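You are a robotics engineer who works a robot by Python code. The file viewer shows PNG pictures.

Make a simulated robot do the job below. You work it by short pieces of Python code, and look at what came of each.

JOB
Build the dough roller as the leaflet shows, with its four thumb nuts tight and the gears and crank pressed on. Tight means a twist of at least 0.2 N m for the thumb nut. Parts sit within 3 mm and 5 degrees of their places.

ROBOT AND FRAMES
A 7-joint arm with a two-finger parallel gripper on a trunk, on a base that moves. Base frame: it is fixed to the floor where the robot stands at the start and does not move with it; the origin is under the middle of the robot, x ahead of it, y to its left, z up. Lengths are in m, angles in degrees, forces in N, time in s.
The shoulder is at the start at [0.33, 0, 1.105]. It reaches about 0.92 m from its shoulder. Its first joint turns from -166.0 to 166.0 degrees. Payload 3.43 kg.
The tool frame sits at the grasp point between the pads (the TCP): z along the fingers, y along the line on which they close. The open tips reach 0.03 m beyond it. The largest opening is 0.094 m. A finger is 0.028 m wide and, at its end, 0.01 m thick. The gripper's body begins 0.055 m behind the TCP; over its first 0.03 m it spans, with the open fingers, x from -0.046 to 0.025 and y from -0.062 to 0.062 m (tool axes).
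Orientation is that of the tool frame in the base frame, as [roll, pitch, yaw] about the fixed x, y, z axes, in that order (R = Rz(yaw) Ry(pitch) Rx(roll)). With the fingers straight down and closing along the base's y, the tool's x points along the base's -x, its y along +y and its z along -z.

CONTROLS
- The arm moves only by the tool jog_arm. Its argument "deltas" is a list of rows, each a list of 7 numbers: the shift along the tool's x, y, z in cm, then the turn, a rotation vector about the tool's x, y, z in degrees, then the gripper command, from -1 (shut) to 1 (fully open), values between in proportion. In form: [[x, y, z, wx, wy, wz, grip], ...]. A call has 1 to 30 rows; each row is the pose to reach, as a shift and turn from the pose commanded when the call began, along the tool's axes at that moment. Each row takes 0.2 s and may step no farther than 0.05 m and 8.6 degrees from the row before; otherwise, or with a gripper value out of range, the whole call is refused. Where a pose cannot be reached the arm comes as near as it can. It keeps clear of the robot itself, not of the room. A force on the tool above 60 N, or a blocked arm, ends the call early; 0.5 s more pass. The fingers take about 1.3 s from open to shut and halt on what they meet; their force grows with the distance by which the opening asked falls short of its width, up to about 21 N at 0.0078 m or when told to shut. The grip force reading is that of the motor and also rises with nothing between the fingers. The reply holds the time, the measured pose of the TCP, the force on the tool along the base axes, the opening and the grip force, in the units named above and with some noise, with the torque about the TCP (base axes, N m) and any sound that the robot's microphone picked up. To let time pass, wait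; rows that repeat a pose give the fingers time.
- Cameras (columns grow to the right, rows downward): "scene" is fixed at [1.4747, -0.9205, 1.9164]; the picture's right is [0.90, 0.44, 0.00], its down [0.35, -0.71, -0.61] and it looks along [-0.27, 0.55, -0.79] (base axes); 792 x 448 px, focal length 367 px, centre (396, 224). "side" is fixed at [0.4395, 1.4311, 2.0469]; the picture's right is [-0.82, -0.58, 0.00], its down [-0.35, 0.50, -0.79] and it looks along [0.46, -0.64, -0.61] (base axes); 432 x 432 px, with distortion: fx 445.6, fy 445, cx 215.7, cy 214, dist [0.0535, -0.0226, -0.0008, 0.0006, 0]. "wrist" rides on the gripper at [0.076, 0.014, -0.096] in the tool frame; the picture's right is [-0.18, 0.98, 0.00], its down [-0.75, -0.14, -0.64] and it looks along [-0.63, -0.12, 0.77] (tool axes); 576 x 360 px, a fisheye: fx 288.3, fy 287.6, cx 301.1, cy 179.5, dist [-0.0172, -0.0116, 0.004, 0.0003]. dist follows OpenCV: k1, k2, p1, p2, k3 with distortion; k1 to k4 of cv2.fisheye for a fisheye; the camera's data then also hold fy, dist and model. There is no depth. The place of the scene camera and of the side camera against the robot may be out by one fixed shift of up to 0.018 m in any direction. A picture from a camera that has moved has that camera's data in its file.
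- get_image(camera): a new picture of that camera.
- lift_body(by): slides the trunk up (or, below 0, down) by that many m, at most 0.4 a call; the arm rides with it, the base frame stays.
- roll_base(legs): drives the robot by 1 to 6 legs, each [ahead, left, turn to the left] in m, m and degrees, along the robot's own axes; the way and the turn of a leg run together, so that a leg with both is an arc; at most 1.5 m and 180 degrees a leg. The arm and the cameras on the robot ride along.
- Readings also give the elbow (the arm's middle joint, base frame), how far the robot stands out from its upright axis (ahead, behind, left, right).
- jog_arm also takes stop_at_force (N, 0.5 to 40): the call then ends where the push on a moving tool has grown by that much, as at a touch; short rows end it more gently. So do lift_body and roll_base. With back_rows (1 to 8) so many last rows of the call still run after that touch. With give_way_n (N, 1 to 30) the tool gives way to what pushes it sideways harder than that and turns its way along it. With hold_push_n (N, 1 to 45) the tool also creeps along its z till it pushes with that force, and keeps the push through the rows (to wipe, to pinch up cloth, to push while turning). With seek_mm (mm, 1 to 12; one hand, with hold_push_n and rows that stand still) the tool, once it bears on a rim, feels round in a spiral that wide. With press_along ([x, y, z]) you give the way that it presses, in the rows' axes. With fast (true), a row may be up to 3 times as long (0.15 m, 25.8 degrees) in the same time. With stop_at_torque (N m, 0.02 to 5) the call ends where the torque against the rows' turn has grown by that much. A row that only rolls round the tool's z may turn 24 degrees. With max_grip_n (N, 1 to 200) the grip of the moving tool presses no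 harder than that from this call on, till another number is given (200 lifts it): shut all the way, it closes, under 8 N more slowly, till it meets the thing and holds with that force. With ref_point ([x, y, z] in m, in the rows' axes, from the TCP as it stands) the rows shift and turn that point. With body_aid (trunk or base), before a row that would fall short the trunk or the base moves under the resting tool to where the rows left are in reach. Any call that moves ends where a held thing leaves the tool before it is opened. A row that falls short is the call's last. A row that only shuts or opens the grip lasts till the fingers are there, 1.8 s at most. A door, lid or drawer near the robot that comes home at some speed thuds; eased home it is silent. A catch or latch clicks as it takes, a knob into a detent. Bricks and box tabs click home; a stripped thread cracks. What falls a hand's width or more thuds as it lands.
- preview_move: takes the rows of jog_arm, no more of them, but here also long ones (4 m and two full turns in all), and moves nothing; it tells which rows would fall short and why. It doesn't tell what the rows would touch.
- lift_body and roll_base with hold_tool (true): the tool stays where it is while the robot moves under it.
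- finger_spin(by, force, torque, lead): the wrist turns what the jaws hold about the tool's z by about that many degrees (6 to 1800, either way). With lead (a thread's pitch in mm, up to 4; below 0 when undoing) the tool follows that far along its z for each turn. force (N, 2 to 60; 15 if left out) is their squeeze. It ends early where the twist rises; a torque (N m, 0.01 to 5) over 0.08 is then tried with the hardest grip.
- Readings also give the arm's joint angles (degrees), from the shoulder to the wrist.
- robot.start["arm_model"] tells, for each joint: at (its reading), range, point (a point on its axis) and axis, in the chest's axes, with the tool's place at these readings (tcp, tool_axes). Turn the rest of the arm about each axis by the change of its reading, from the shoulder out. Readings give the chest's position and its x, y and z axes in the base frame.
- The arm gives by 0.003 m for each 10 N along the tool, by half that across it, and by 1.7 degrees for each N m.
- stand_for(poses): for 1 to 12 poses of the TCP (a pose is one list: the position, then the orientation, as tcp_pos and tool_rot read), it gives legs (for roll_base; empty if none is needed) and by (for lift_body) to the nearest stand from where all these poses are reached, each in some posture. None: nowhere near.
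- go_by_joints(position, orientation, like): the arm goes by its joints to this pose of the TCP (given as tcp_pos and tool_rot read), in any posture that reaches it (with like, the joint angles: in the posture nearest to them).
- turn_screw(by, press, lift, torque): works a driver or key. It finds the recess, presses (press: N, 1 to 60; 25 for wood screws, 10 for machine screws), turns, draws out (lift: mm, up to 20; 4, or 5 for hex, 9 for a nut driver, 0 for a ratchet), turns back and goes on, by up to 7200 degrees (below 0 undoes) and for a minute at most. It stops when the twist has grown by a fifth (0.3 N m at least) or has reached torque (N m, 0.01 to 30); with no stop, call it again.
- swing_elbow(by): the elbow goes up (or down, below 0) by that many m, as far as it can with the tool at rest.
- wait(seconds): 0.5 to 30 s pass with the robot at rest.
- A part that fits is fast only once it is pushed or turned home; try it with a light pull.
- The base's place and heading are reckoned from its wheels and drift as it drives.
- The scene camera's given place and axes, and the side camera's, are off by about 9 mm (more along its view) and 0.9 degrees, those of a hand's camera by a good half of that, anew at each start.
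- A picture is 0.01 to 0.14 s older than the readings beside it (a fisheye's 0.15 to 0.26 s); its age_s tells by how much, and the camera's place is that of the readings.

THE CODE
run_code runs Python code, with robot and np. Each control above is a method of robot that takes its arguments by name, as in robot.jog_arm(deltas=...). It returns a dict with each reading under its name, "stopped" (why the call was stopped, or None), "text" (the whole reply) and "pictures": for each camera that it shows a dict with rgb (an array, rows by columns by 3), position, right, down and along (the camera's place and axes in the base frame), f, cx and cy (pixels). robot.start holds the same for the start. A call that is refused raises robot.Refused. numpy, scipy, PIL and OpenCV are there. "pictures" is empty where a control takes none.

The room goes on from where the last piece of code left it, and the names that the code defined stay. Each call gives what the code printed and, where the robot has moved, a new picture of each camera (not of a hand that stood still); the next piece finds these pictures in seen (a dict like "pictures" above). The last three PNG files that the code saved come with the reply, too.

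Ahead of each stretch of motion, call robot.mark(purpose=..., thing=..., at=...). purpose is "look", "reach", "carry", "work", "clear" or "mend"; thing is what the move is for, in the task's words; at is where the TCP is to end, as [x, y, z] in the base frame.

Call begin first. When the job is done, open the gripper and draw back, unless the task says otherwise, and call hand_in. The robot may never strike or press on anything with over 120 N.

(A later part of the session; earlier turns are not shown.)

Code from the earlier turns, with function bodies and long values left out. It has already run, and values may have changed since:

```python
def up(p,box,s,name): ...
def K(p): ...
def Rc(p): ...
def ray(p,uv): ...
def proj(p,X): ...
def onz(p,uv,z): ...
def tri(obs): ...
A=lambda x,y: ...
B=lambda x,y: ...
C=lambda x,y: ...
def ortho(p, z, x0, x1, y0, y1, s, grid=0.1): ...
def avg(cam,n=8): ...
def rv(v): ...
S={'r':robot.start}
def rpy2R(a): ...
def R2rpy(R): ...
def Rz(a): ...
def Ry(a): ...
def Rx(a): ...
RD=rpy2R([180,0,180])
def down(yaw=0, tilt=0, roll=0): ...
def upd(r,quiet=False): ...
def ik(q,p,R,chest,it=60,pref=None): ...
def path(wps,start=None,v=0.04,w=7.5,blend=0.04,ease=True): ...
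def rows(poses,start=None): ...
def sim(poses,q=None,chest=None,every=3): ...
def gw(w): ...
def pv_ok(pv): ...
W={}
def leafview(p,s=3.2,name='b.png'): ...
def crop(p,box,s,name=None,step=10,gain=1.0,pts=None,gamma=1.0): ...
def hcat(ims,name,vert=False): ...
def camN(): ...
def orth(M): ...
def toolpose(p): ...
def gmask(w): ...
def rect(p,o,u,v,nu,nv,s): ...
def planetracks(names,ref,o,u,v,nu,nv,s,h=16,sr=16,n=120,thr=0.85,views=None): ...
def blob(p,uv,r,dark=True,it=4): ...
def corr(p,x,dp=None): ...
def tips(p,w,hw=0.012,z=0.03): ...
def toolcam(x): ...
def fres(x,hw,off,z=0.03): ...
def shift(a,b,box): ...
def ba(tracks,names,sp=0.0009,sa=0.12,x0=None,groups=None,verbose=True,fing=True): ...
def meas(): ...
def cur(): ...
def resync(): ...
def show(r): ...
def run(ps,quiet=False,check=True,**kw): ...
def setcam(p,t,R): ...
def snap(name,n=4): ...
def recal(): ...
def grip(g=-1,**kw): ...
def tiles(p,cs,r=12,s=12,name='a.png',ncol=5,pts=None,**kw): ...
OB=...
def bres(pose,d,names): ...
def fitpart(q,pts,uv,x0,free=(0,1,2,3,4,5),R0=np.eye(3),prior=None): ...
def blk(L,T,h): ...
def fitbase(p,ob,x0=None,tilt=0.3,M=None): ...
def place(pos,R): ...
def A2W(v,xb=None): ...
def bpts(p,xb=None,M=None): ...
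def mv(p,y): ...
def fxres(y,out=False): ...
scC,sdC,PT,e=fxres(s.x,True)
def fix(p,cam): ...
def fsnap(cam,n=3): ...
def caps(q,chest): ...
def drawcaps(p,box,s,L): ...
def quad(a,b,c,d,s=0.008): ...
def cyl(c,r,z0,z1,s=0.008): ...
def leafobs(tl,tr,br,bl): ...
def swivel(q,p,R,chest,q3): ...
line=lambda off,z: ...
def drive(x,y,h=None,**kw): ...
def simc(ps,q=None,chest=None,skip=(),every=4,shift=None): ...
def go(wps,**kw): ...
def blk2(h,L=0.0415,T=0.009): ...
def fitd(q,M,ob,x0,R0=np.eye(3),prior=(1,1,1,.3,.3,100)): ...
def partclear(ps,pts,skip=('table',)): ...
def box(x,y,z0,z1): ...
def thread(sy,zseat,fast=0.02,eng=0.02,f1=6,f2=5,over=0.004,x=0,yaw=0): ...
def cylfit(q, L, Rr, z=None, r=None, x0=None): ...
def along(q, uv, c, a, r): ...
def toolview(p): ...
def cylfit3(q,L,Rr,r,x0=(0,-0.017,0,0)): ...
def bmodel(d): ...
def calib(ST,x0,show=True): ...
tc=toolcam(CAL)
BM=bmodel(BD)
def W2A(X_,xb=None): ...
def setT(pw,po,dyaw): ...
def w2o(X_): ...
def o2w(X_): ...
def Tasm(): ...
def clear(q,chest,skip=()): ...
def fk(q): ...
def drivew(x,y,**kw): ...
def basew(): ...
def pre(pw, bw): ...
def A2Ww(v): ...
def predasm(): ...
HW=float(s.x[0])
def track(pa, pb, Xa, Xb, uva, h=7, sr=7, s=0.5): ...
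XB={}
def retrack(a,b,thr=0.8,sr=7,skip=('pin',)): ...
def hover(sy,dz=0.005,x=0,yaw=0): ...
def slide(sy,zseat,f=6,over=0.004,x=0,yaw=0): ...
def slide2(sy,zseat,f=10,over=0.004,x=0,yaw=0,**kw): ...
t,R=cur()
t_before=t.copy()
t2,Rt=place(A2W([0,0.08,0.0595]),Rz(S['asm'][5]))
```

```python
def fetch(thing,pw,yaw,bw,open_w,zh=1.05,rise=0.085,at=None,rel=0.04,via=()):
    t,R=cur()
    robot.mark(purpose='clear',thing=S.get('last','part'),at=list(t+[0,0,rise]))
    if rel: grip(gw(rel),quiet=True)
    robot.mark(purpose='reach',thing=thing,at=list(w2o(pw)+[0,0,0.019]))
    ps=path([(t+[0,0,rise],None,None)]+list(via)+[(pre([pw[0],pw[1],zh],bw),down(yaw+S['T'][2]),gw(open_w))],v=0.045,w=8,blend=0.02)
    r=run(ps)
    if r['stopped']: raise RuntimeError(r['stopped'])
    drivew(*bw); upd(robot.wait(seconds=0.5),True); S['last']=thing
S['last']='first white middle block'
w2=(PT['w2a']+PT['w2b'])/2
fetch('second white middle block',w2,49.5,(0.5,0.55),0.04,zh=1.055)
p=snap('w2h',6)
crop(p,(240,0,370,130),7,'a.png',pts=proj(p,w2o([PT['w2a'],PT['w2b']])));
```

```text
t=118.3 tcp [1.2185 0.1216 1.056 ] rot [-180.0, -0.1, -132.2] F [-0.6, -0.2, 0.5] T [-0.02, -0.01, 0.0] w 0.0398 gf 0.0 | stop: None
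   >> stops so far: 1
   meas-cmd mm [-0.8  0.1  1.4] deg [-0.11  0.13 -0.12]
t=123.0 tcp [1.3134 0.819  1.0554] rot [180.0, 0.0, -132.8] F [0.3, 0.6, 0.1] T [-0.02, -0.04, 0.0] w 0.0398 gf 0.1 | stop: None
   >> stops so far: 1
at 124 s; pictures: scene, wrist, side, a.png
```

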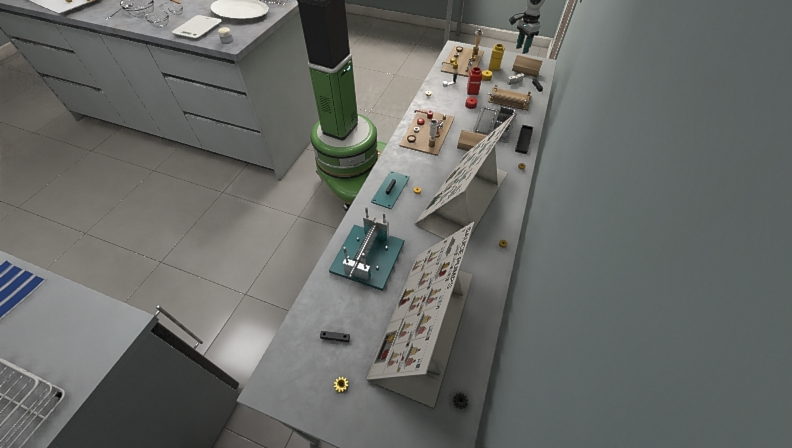

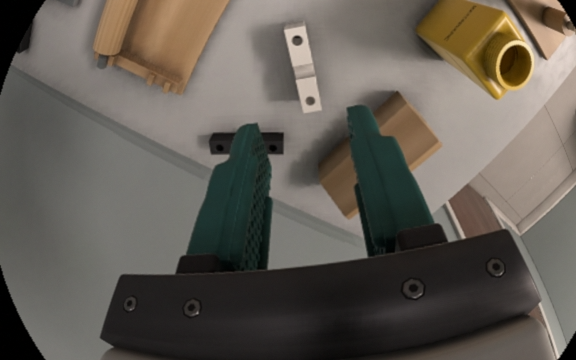

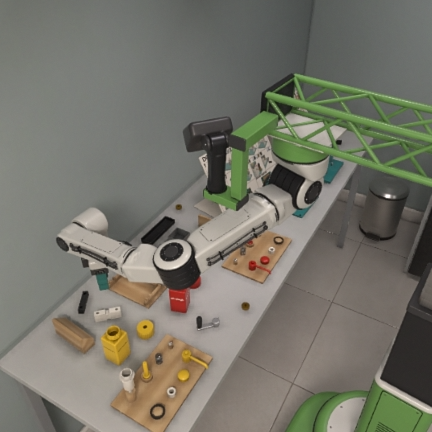

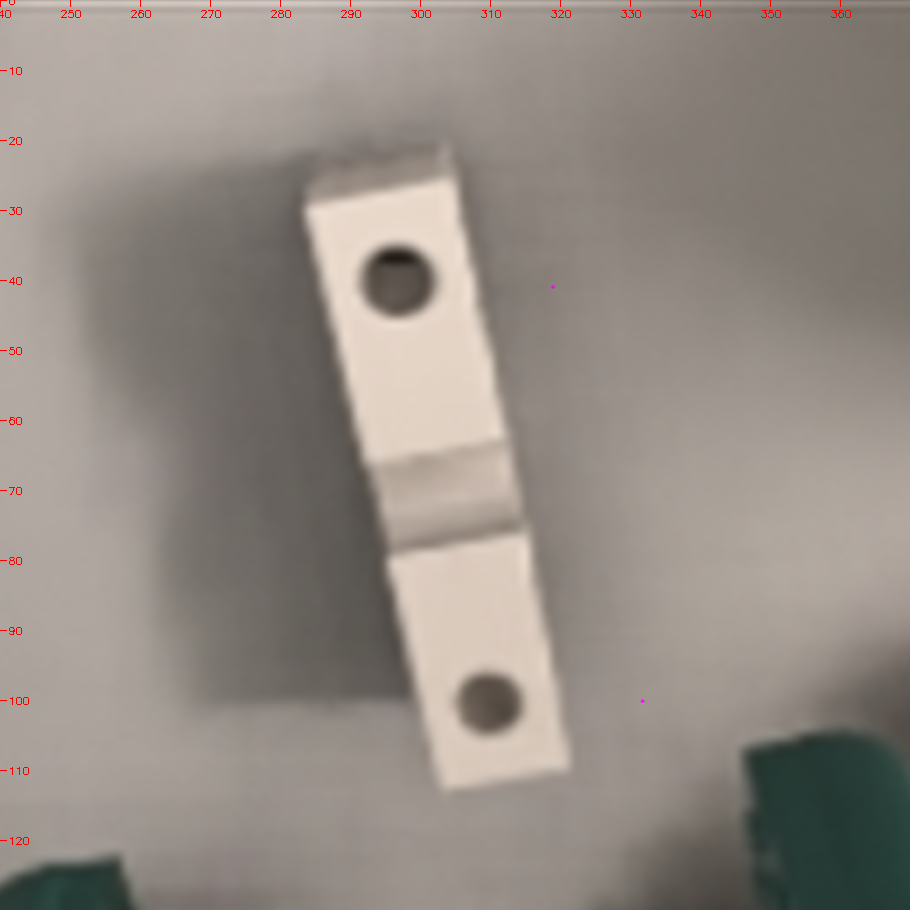

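```python
ob=dict(hn=blob(p,(296.9,40),7),hf=blob(p,(309.9,100.3),6.5),nr=(283.2,29.3),nl=(305.1,25.2),fr=(303.2,113),fl=(321.7,109.8))
xx,R=fitd(p,blk2(HW),ob,list(w2o(w2))+[0,0,48],prior=(1,1,0.004,.15,.15,100))
g=xx[:3]+[0,0,0.019]; Rg=down(xx[5]); setT(w2,xx[:3],xx[5]-49.5); print(S['T'])
go([(g+[0,0,0.06],Rg,None),(g,Rg,None)],v=0.035,blend=0.03); grip(-1)
tw=A2Ww([0,-0.08,0.1355])+[0,0,0.02+0.054]
robot.mark(purpose='carry',thing='second white middle block',at=list(w2o(A2Ww([0,-0.08,0.0595+0.054]))))
t,R=cur()
go([(t+[0,0,0.17],None,None),(pre(tw,(0.42,-0.27)),down(4.9+S['T'][2]),None)],v=0.045,blend=0.06)
drivew(0.42,-0.27)
r=upd(robot.wait(seconds=0.5),True)
p=snap('a15',6); predasm()
crop(p,(250,0,550,225),5,'a.png',step=20,pts=list(bpts(p).values()));
```

```text
fit [ 1.319   0.8248  0.8975 -0.0035  0.0127 47.7678] rms 0.21 [ 0.1 -0.3  0.2  0.2  0.3  0.1 -0.4  0.  -0.2 -0.  -0.  -0.1]
(array([1.2802, 0.8675, 0.8956]), array([1.319 , 0.8248, 0.8975]), np.float64(-1.73215465488218))
t=125.1 tcp [1.318  0.8271 0.9164] rot [179.9, -0.2, -132.4] F [-0.5, -0.3, -0.5] T [0.03, -0.02, 0.02] w 0.0398 gf 0.1 | stop: None
   >> stops so far: 1
   meas-cmd mm [-1.   0.4  0.2] deg [-0.09  0.22 -0.19]
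t=126.3 tcp [1.3182 0.827  0.9161] rot [179.9, -0.2, -132.4] F [0.5, 0.1, -0.3] T [0.02, -0.01, -0.01] w 0.0179 gf 21.4 | stop: None
   >> mean force: [-0.22, 0.08, -0.12]
   >> stops so far: 1
   meas-cmd mm [-0.7  0.3 -0. ] deg [-0.09  0.21 -0.2 ]
t=130.2 tcp [1.2064 0.3411 1.0887] rot [-180.0, -0.2, -176.7] F [0.4, 0.7, -0.4] T [0.0, -0.02, 0.03] w 0.0179 gf 20.9 | stop: None
   >> stops so far: 1
   meas-cmd mm [-1.8  0.8 -0.7] deg [-0.    0.24  0.13]
t=135.0 tcp [ 1.1096 -0.4858  1.0881] rot [179.9, -0.3, -177.6] F [-0.2, 0.4, -0.7] T [0.04, -0.01, 0.01] w 0.0179 gf 21.1 | stop: None
   >> stops so far: 1
at 136 s; pictures: scene, wrist, side, a.png
```

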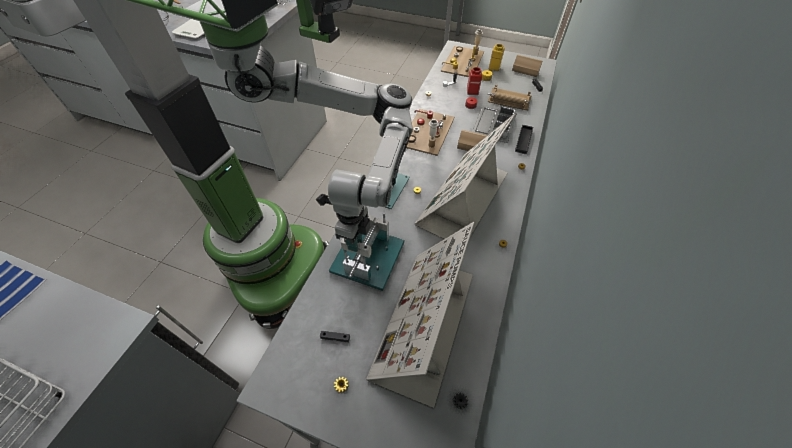

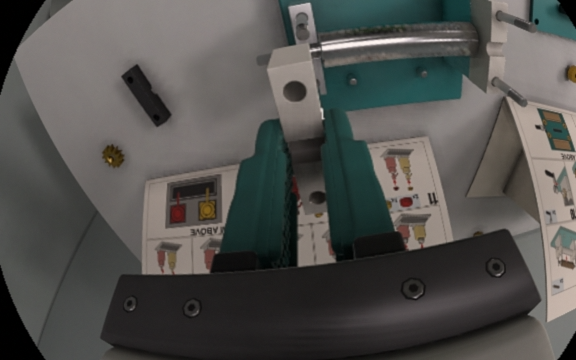

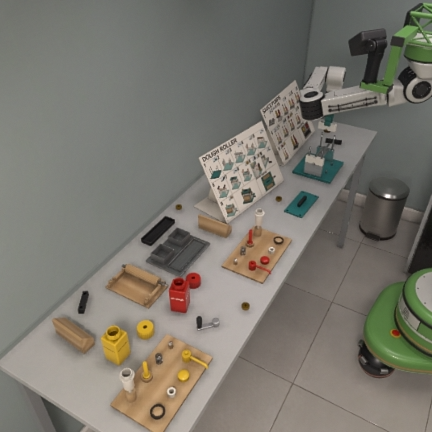

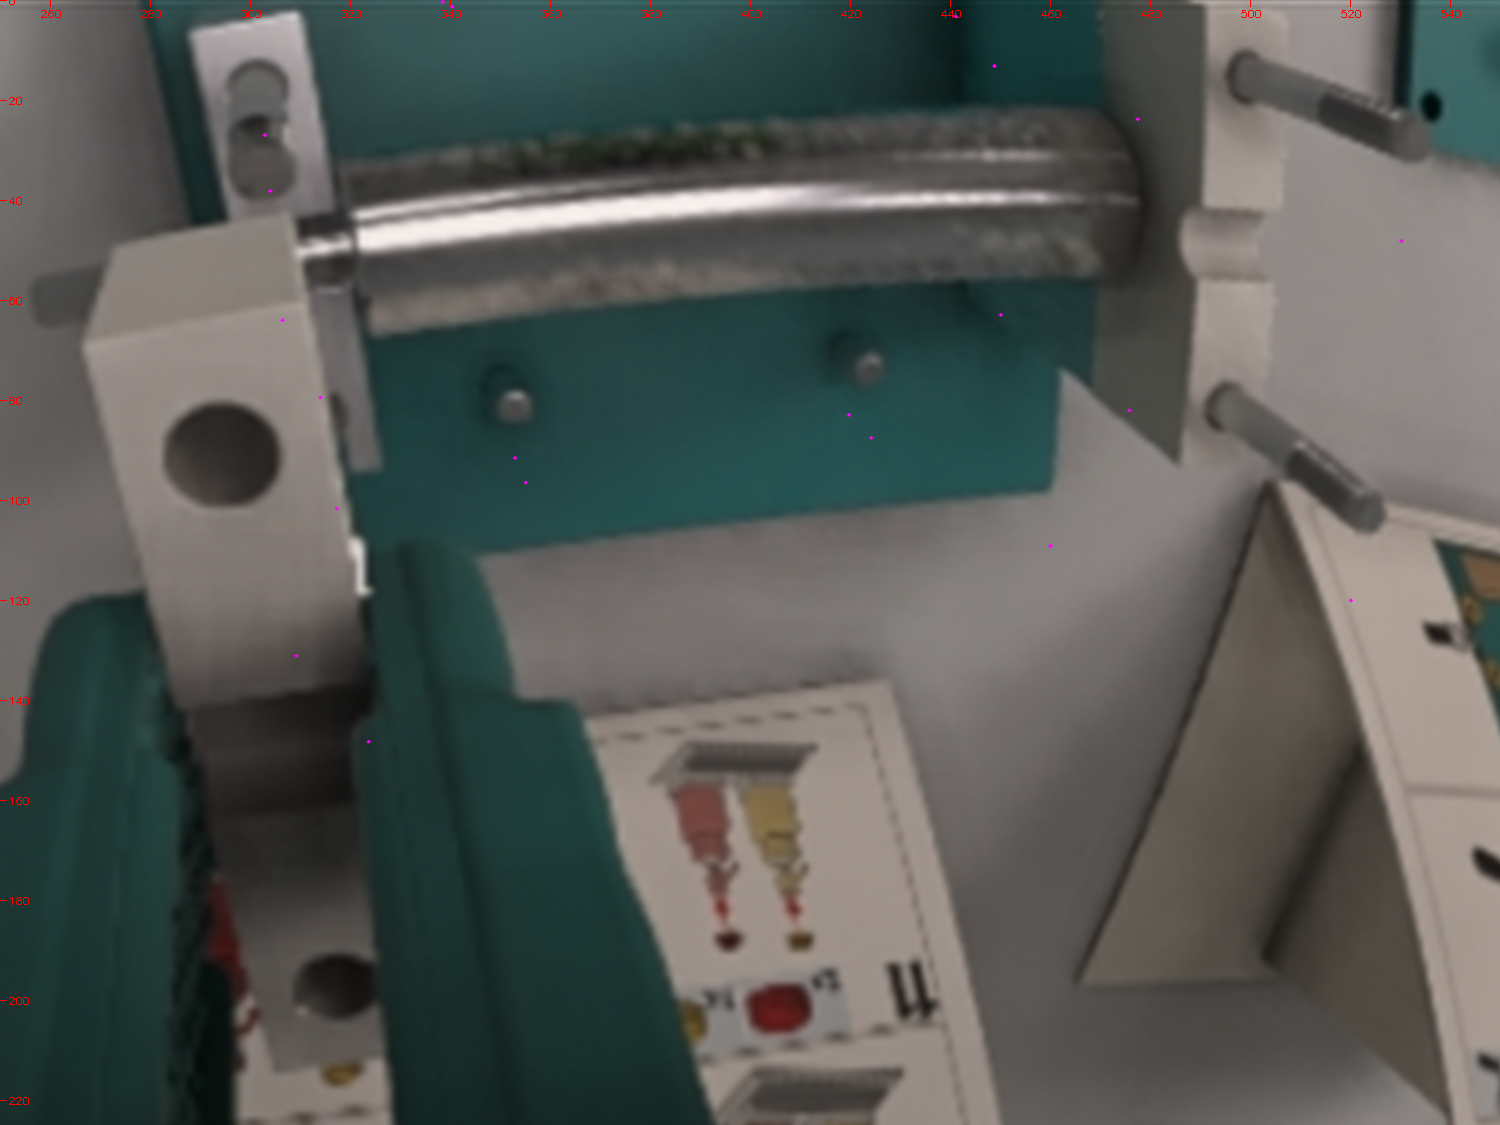

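```python
HW=0.034
for k,sx,sy in(('nl',-1,1),('fl',1,1),('nr',-1,-1),('fr',1,-1)): BM['h2'+k]=np.array([sx*.03,sy*.08,0.0595+HW])
OB['a15']=dict(tipnr=(302.3,33.7),h1nr=(301.6,17.6),tipnl=(532.3,27.7),tipfl=(523.4,102.7),corfl=(460.5,97.8),ptopfr=(353,81),ptopfl=(423.7,73.3),h2nl=(499,15),h2fl=(494.7,81.3))
xb,_=fitbase(p,OB['a15'],tilt=0.15); S['asm']=xb; XB['a15']=xb; Tasm()
xx,Rh=fitd(tc,blk2(HW),dict(hn=(294.5,90.9),hf=(317.1,197.2),nr=(266.5,69.3),nl=(310.6,60.5),fr=(304.2,214),bnr=(272.7,49),bnl=(307.8,42.7)),[0,0,0.019,0,0,0],R0=RD,prior=(1,1,1,.3,.3,2))
S['held']=(xx[:3]+Rh@[0,0,-HW],Rh)
hover(-0.08,dz=0.004)
p=snap('a16',6); retrack('a15','a16')
d=place(A2W([0,-0.08,0.1395]),Rz(S['asm'][5]))[0]-cur()[0]; print(d*1000)
def seat(sy,zseat,x=0,yaw=0,push=6):
    dz=slide(sy,zseat,f=5,x=x,yaw=yaw)
    if dz>3:
        t,R=cur(); r=run([(t,R,-1)]*3,check=False,hold_push_n=push,seek_mm=2)
        t2,Rt=place(A2W([x,sy,zseat]),Rz(S['asm'][5]+yaw)); d=(cur()[0]-t2)*1000; print('from seat',d.round(1)); dz=d[2]
    return dz
assert np.linalg.norm(d)<0.003
dz=seat(-0.08,0.0595)
p=snap('a17',3)
```

```text
base [ 1.0939 -0.3997  0.8794  0.0939  0.1156  2.1795] rms 0.35 max 0.70
fit [-0.0008  0.0001  0.0211  0.2394 -0.3318  0.1043] rms 0.28 [-0.3 -0.1  0.  -0.3 -0.5  0.   0.6  0.2 -0.   0.  -0.1  0.3  0.3 -0.2]
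{'tipfl': (524.56, 128.23), 'corfl': (459.94, 113.12), 'ptopfr': (349.98, 98.84), 'ptopfl': (422.59, 90.33), 'h2nl': (502.38, 34.62), 'h2fl': (495.58, 102.6)}
base [ 1.0946 -0.4001  0.8796  0.1582  0.2155  2.129 ] rms 0.37 max 0.64
[ 0.8488 -0.5052  0.1233]
t=138.7 tcp [ 1.0977 -0.4788  1.051 ] rot [179.9, -0.3, -177.6] F [0.1, 0.0, 2.3] T [0.01, 0.07, -0.02] w 0.0179 gf 21.2 | stop: stopped in row 7: the force on the tool changed by as much as was asked; the commanded pose now lies on the row's line, as far along as the tool got
   >> stops so far: 1
   >> stopped in row 7: the force on the tool changed by as much as was asked; the commanded pose now lies on the row's line, as far along as the tool got
   meas-cmd mm [ 0.2  1.  62.2] deg [-0.2  -0.07  0.11]
   (resynced)
from seat mm [ 0.2  1.  58.2]
t=147.9 tcp [ 1.0963 -0.4785  0.9941] rot [-179.8, -0.3, -177.7] F [-0.4, 0.3, 1.0] T [0.01, -0.02, 0.02] w 0.0179 gf 20.7 | stop: stopped in row 3: it sank and bears again, or is held from two sides; the commanded pose is now the measured one
   >> mean force: [-0.41, 0.02, 1.23]
   >> the tool went since the first touch: [-0.001, 0.0007, -0.058]
   >> stops so far: 1
   >> stopped in row 3: it sank and bears again, or is held from two sides; the commanded pose is now the measured one
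   meas-cmd mm [ -1.8   0.2 -58.1] deg [-0.19  0.   -0.08]
   (resynced)
from seat [-1.5  1.1  0.1]
at 148 s; pictures: scene, wrist, side
```

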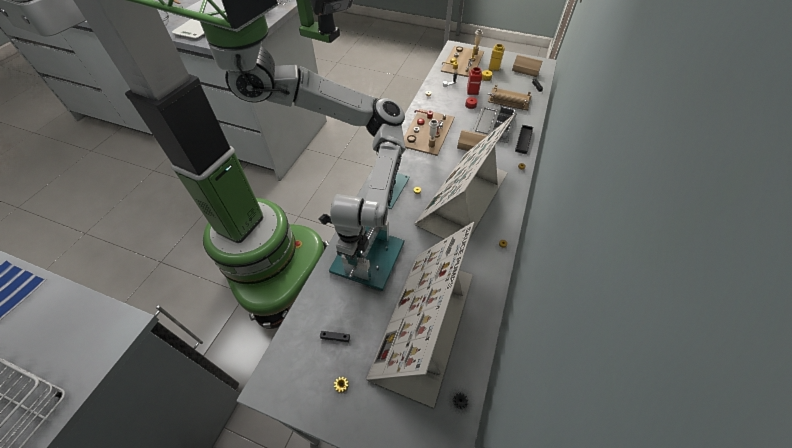

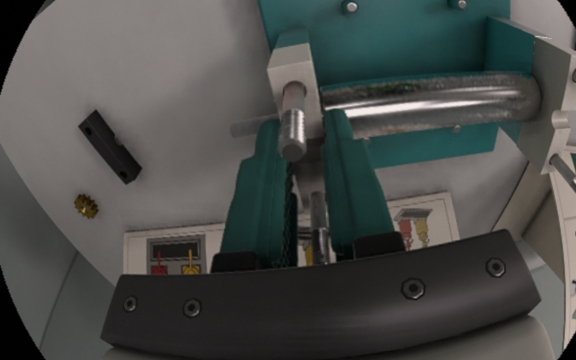

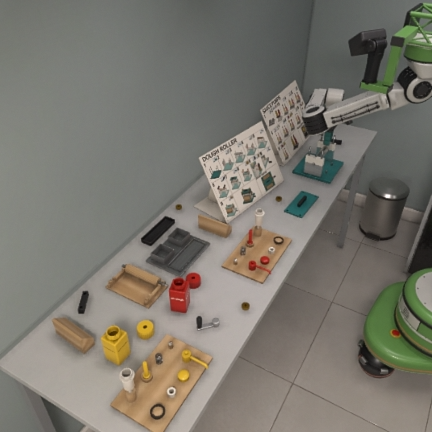

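```python
wr=np.array([1.2955,0.6797,0.899])
fetch('wooden roller',wr-[0.03,0,0],5.3,(0.49,0.42),0.052,zh=1.055)
p=snap('r2h',6)
crop(p,(230,0,380,180),5.5,'a.png');
```

```text
t=152.4 tcp [ 1.2151 -0.0571  1.0561] rot [179.9, -0.2, -177.4] F [0.0, 0.8, 0.1] T [-0.01, 0.02, 0.0] w 0.052 gf 0.0 | stop: None
   >> stops so far: 1
   meas-cmd mm [0.3 0.1 1.1] deg [0.11 0.2  0.05]
t=157.0 tcp [1.3017 0.6217 1.0556] rot [179.8, -0.2, -177.6] F [1.0, 0.4, 0.1] T [-0.02, -0.01, -0.03] w 0.052 gf 0.0 | stop: None
   >> stops so far: 1
at 157 s; pictures: scene, wrist, side, a.png
```

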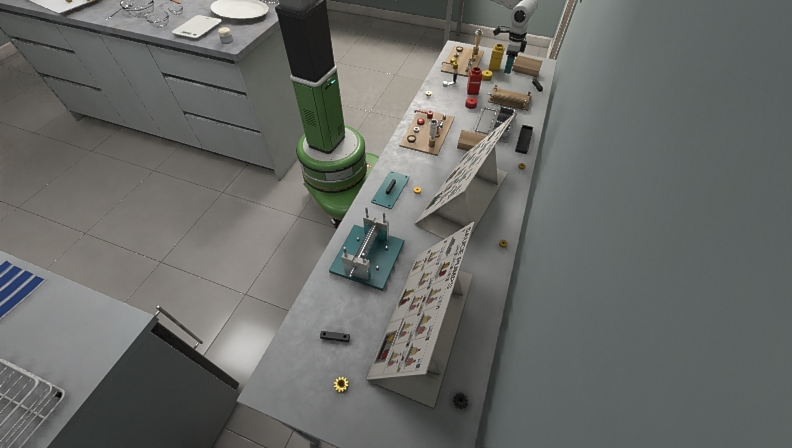

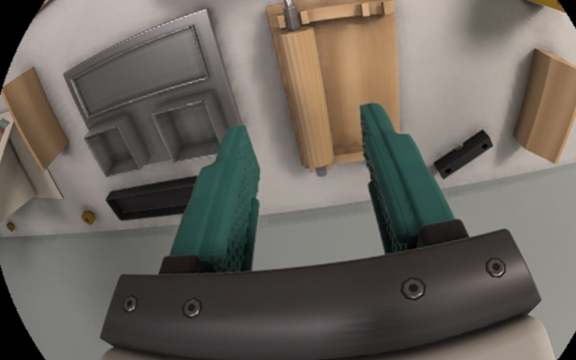

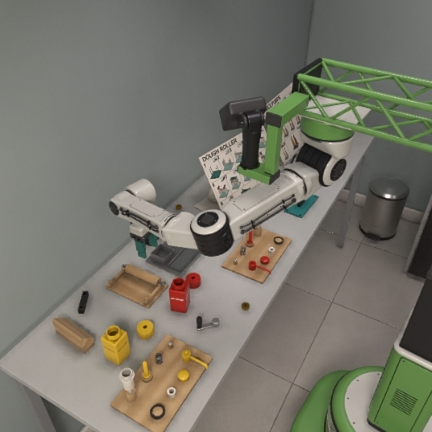

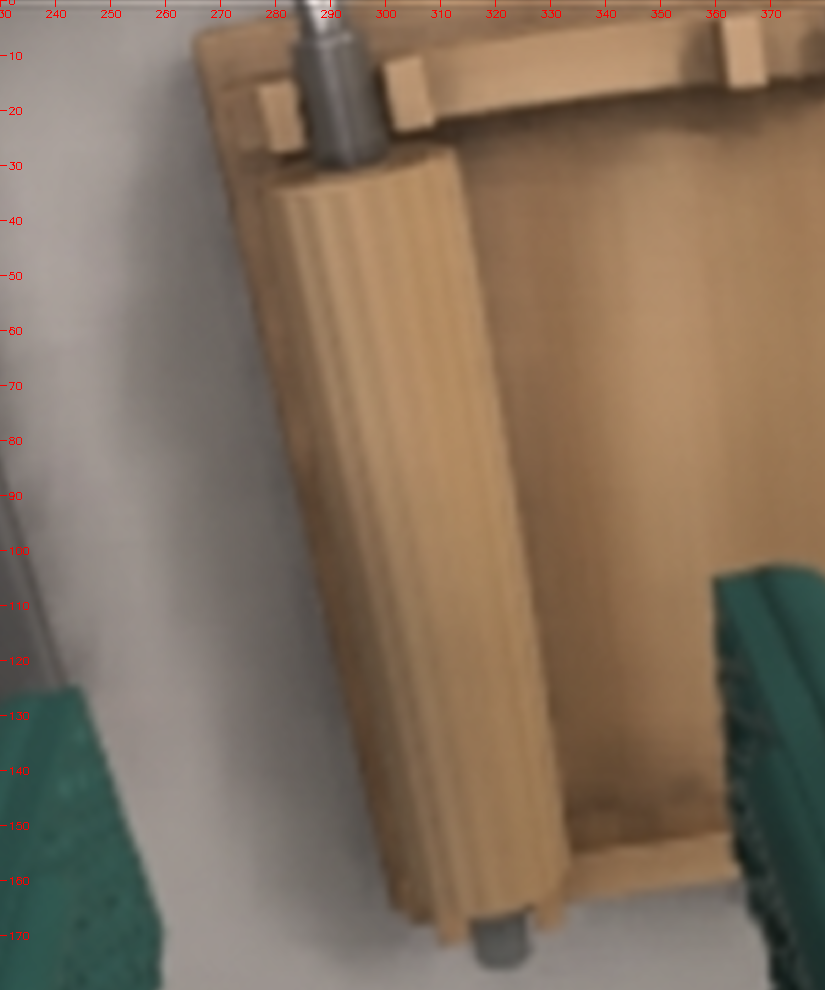

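```python
o=w2o(wr)
c,a,rr=cylfit(p,[(278.5,35),(289,82),(299.5,125),(307,158)],[(313,28),(321.5,78),(328.5,122),(333.5,155)],z=0.894,x0=(o[0],o[1],0.045))
n_,f_=along(p,(296,32.5),c,a,rr),along(p,(320,166.5),c,a,rr); cb=c+a*(n_+f_)/2; print(n_,f_,cb,'step',along(p,(289,6.5),c,a,0.006)-(n_+f_)/2,'end',along(p,(321,176),c,a,0.006)-(n_+f_)/2)
yaw=np.degrees(np.arctan2(a[1],a[0])); g=cb-a*0.007+[0,0,0.02]; setT(wr,cb,yaw-5.2); print(S['T'])
go([(g+[0,0,0.06],down(yaw),None),(g,None,None)],v=0.035,blend=0.03); grip(-1)
robot.mark(purpose='carry',thing='wooden roller',at=list(w2o(A2Ww([0,-0.007,0.0935+0.021]))))
tw=A2Ww([0,-0.007,0])+[0,0,0.19]
go([(g+[0,0,0.15],None,None),(pre(tw,(0.42,-0.35)),down(94.9+S['T'][2]),None)],v=0.045,w=8,blend=0.06)
drivew(0.42,-0.35)
r=upd(robot.wait(seconds=0.5),True)
p=snap('a18',6); predasm()
crop(p,(170,0,450,275),4.5,'a.png',step=20,pts=list(bpts(p).values()));
```

```text
c [1.3314 0.622  0.894 ] yaw 2.17 r 0.014610523400378978 [ 0.22  0.49 -0.25 -0.46  0.51  0.03 -0.24 -0.3 ]
-0.05971083968665992 0.07915609030112239 [1.3411 0.6224 0.894 ] step -0.09162955805533139 end 0.08984589796336219
(array([1.2955, 0.6797, 0.899 ]), array([1.3411, 0.6224, 0.894 ]), np.float64(-3.026432913889769))
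t=159.6 tcp [1.3351 0.6239 0.912 ] rot [179.7, -0.2, -177.6] F [-0.2, 0.5, 0.5] T [0.0, -0.02, -0.02] w 0.052 gf 0.2 | stop: None
   >> stops so far: 1
   meas-cmd mm [ 0.7  1.9 -1.7] deg [0.24 0.21 0.13]
t=160.8 tcp [1.3355 0.6241 0.9121] rot [179.8, -0.2, -177.7] F [0.7, -0.9, -0.3] T [-0.04, 0.0, -0.03] w 0.0312 gf 21.1 | stop: None
   >> mean force: [-0.12, -0.44, 0.09]
   >> stops so far: 1
   meas-cmd mm [ 1.3  1.8 -1.9] deg [0.14 0.23 0.1 ]
t=164.5 tcp [1.2021 0.3493 1.0691] rot [-179.8, -0.2, -88.1] F [0.4, -0.3, -2.6] T [-0.01, 0.0, 0.01] w 0.0312 gf 21.0 | stop: None
   >> stops so far: 1
   meas-cmd mm [-1.4  2.1 -1. ] deg [-0.19 -0.23  0.02]
t=169.2 tcp [ 1.0991 -0.4134  1.0691] rot [-179.9, 0.2, -88.4] F [0.1, -0.1, -1.5] T [-0.02, 0.02, 0.01] w 0.0312 gf 20.9 | stop: None
   >> stops so far: 1
at 170 s; pictures: scene, wrist, side, a.png
```

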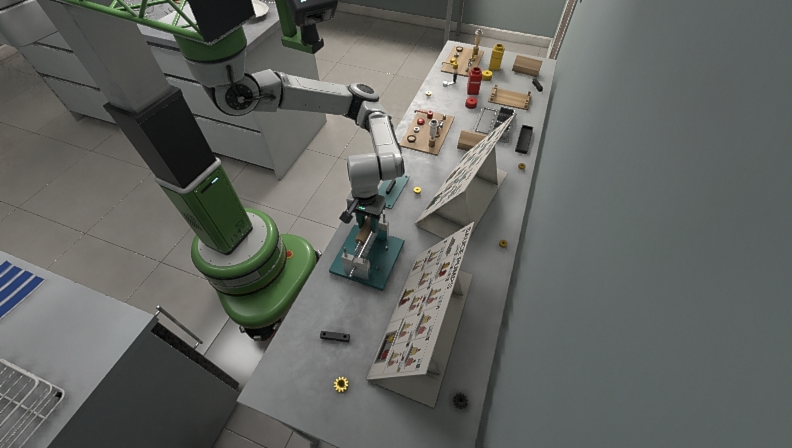

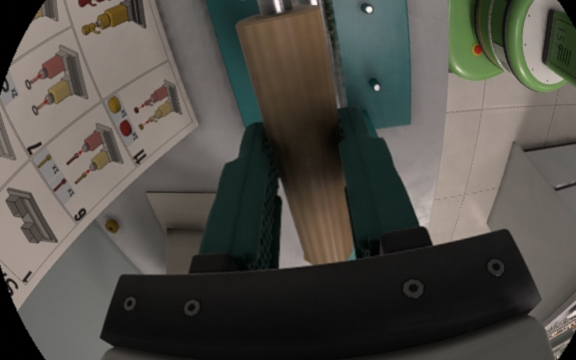

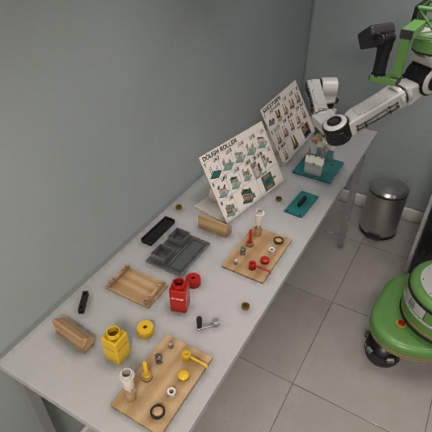

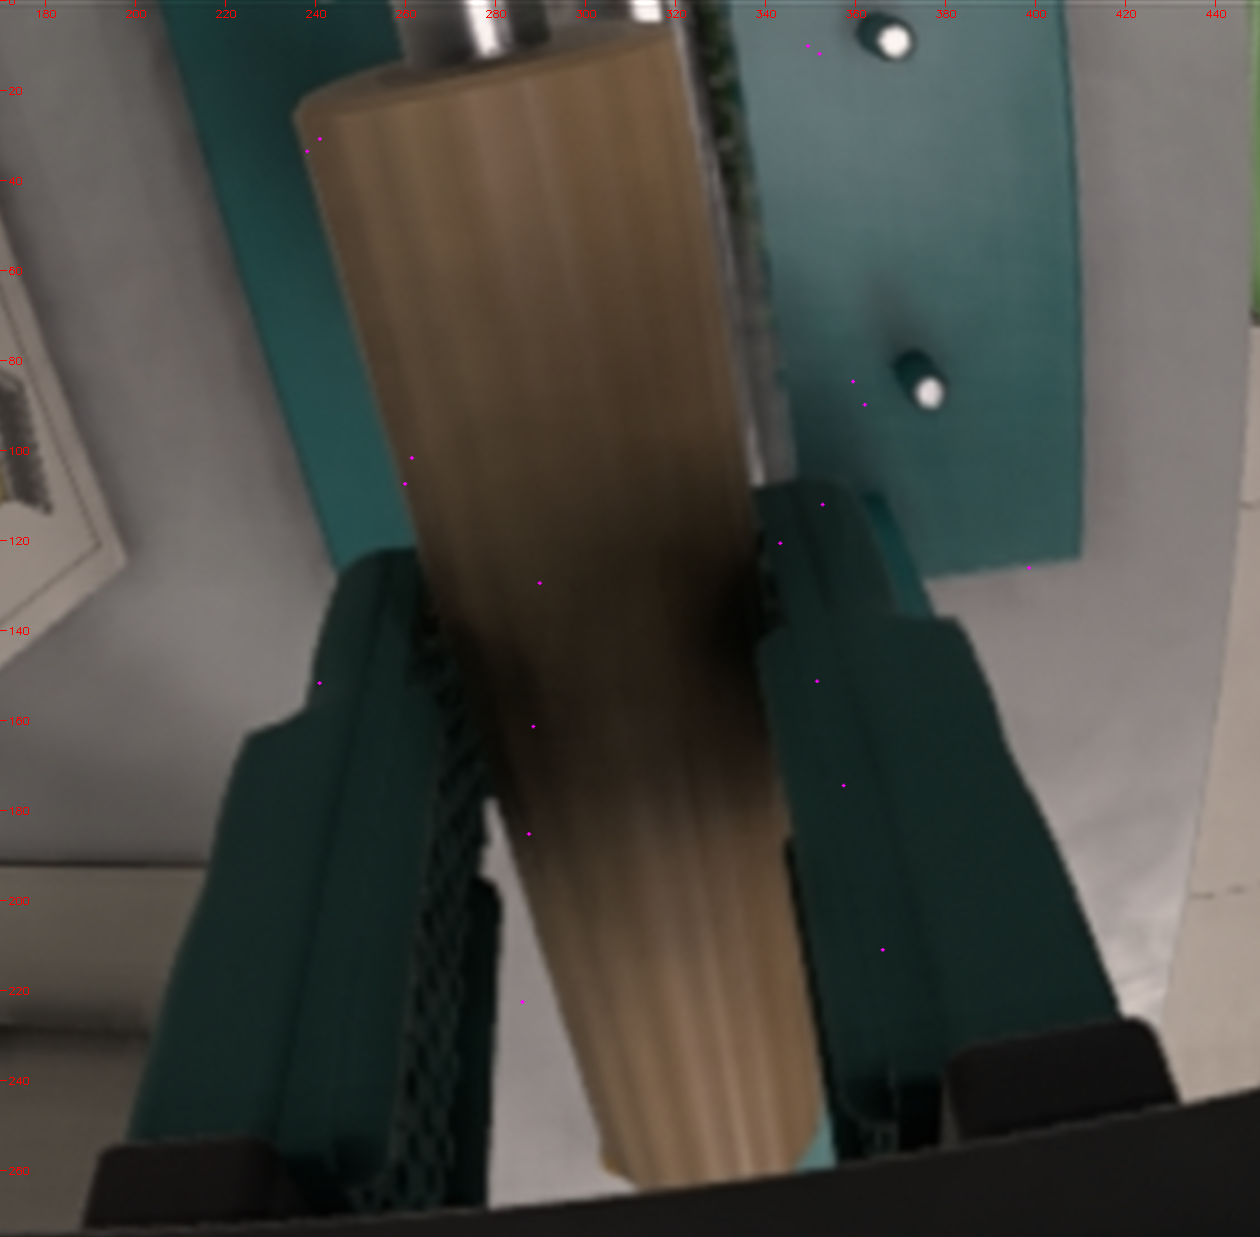

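```python
def fitbase(p,ob,x0=None,tilt=0.15,M=None,zs=0.0015):
    M=M or BM
    x0=np.array(S['asm'] if x0 is None else x0,float).copy(); x0[3:5]=0; x0[2]=0.8798
    xx,R,e=fitpart(p,[M[k] for k in ob],list(ob.values()),x0,prior=[1,1,zs,tilt,tilt,100])
    print('base',xx,'rms %.2f max %.2f'%(np.std(e[:-6]),np.abs(e[:-6]).max())); return xx,R
OB['a18']=dict(cornl=(410.3,123.7),ptopnl=(376.4,87),ptopnr=(368.5,9),pinnl=(372.8,82),pinnr=(364.7,7))
xb,_=fitbase(p,OB['a18']); S['asm']=xb; XB['a18']=xb; Tasm(); print('far edge',W2A(onz(p,[(206,1),(244.3,126)],xb[2])))
q=toolview(p)
c,a=cylfit3(q,[(235.3,27),(248,72),(261,117),(285,194),(303,251)],[(319.7,8),(328,58),(336,103),(352,246)],0.0157,x0=(0,-0.02,0,0))
n_,f_=along(q,(278,18.8),c,a,0.0157),along(q,(348,258),c,a,0.0157); print(n_,f_)
cb=c+a*(n_+0.0687); S['held']=(RD@cb,RD@Rz(np.degrees(np.arctan2(a[1],a[0]))))
t2,Rt=place(A2W([0,0,0.0935]),Rz(xb[5]+90)); print(t2,R2rpy(Rt),cur()[0])
go([(t2+[0,0,0.062],Rt,None),(t2+[0,0,0.025],Rt,None)],v=0.02,blend=0.01,hold=2)
p=snap('a19',5)
crop(p,(130,0,480,270),4,'a.png',step=20,pts=list(bpts(p).values()));
```

```text
base [ 1.0853 -0.4109  0.8805 -0.0205 -0.0241  1.6085] rms 0.18 max 0.27
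far edge [[ 0.0919 -0.0778 -0.0001]
 [ 0.0932  0.0664 -0.    ]]
[ 0.0001 -0.0209 -0.138   0.2262] [-0.02  0.01  0.09 -0.1  -0.01 -0.02 -0.18  0.25 -0.09 -0.09  0.07]
-0.061925627938681296 0.07717816779196346
[ 1.0856 -0.4176  0.995 ] [180.       0.     -88.2535] [ 1.0998 -0.4134  1.0699]
t=171.1 tcp [ 1.0852 -0.4169  1.0196] rot [-180.0, 0.1, -88.4] F [-0.5, 0.9, -1.3] T [-0.05, 0.0, 0.0] w 0.0312 gf 20.8 | stop: None
   >> mean force: [-0.03, 0.16, -1.92]
   >> stops so far: 1
   meas-cmd mm [-0.5 -0.2 -0.7] deg [ 0.08 -0.04 -0.16]
at 171 s; pictures: scene, wrist, side, a.png
```

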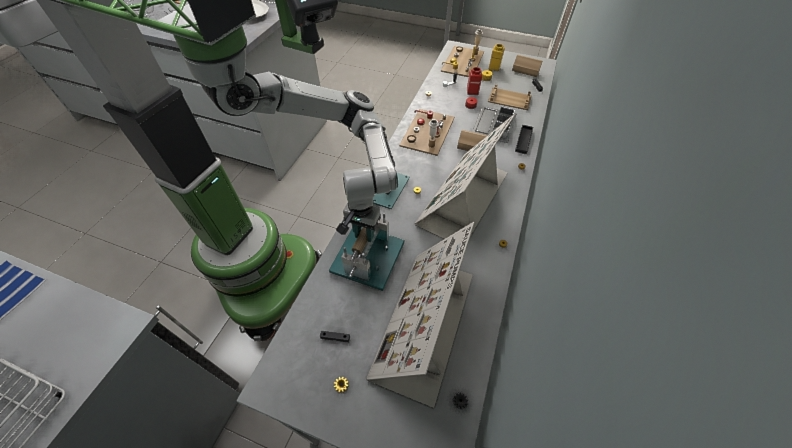

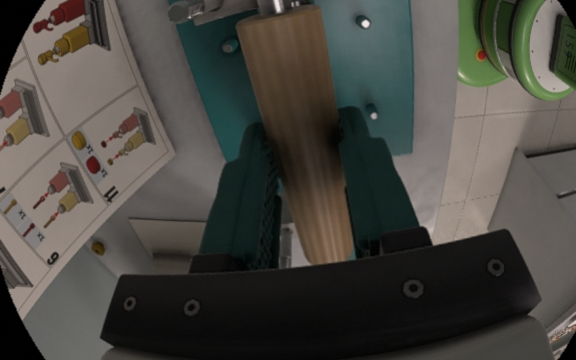

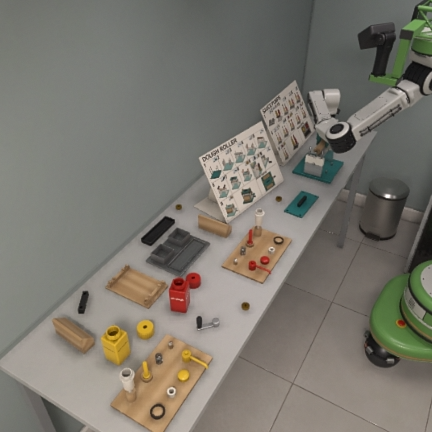

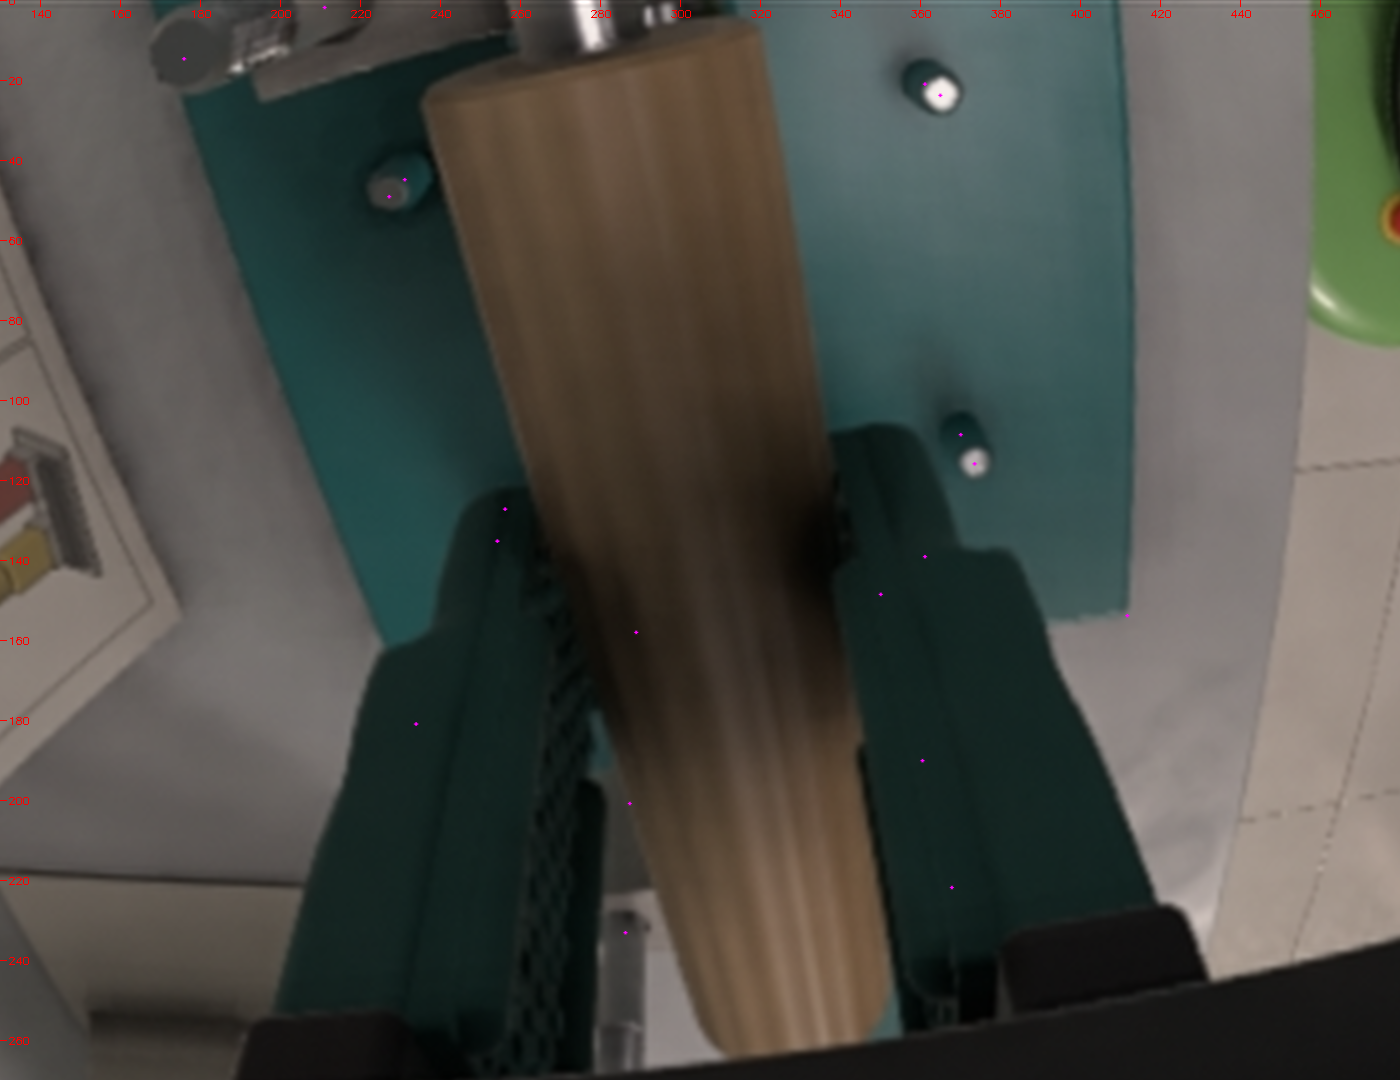

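```python
OB['a19']=dict(tipfr=(176.3,13.3),ptopfr=(227,47.9),ptopnr=(365.2,23.3),ptopnl=(373.6,115.2),cornl=(412,153),h2fl=(286.8,231.8))
xb,_=fitbase(p,OB['a19']); S['asm']=xb; XB['a19']=xb; Tasm()
print('right block inner edge',W2A(onz(p,[(195.3,25.3),(255,8.5)],xb[2]+0.0935)),'left',W2A(onz(p,[(282,223.3),(292,222.5)],xb[2]+0.0935)))
cb=c+a*(n_+f_)/2; S['held']=(RD@cb,RD@Rz(np.degrees(np.arctan2(a[1],a[0]))))
t2,Rt=place(A2W([0,0,0.0935]),Rz(xb[5]+90)); print(t2,R2rpy(Rt),cur()[0])
r=go([(t2+[0,0,0.019],Rt,None),(t2-[0,0,0.004],Rt,None)],v=0.005,blend=0,stop_at_force=5); print('above seat',(cur()[0]-t2)*1000)
p=snap('a20',3)
```

```text
base [ 1.0851 -0.4114  0.8801 -0.0793  0.0097  1.642 ] rms 0.25 max 0.42
right block inner edge [[ 0.041  -0.0707  0.0934]
 [ 0.0115 -0.0705  0.0934]] left [[0.0309 0.0696 0.0936]
 [0.0237 0.0701 0.0936]]
[ 1.0854 -0.4189  0.9945] [180.     0.   -88.22] [ 1.0856 -0.4176  1.02  ]
t=173.3 tcp [ 1.0847 -0.4183  0.9955] rot [-180.0, 0.1, -88.5] F [-0.6, -0.2, -2.3] T [-0.05, 0.02, -0.07] w 0.0312 gf 21.0 | stop: stopped in row 8: the force on the tool changed by as much as was asked; the commanded pose now lies on the row's line, as far along as the tool got
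   >> stops so far: 1
   >> stopped in row 8: the force on the tool changed by as much as was asked; the commanded pose now lies on the row's line, as far along as the tool got
   meas-cmd mm [-0.1  0.2  4.3] deg [ 0.05 -0.04 -0.32]
   (resynced)
above seat [-0.0784  0.2022  0.3116]
at 173 s; pictures: scene, wrist, side
```

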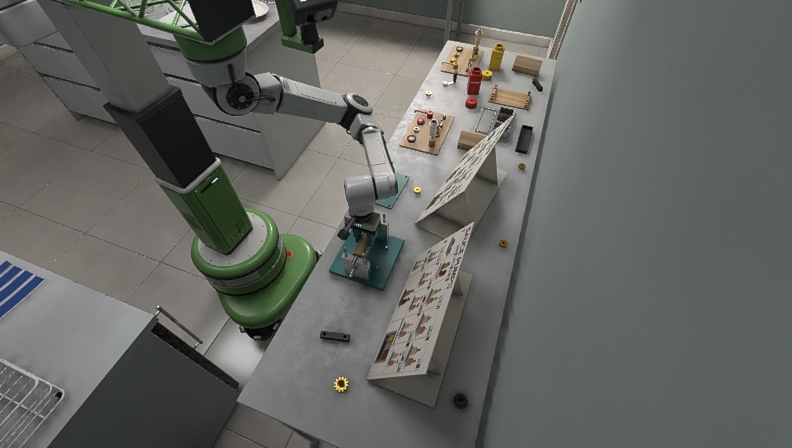

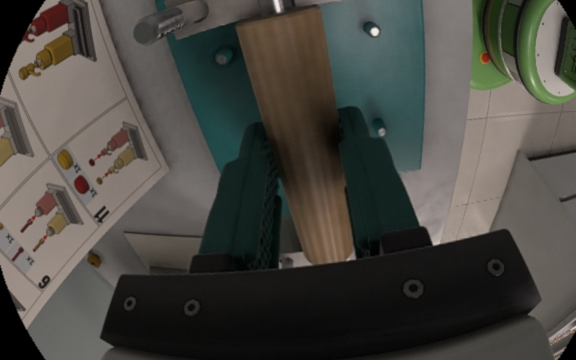

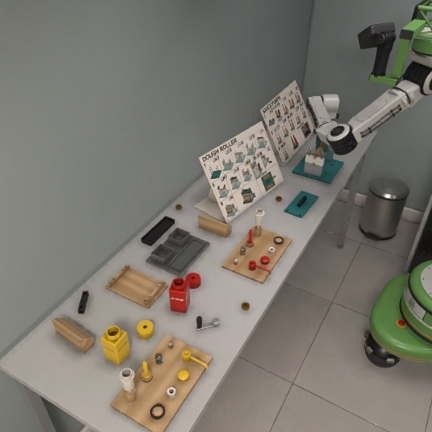

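```python
hcat([crop(W['a6'],(50,115,135,210),7,gamma=.5),crop(W['a17'],(70,100,150,195),7,gamma=.5),crop(W['r2h'],(425,120,500,185),7,gamma=.5)],'a.png');
```

```text
at 173 s; pictures: a.png
```

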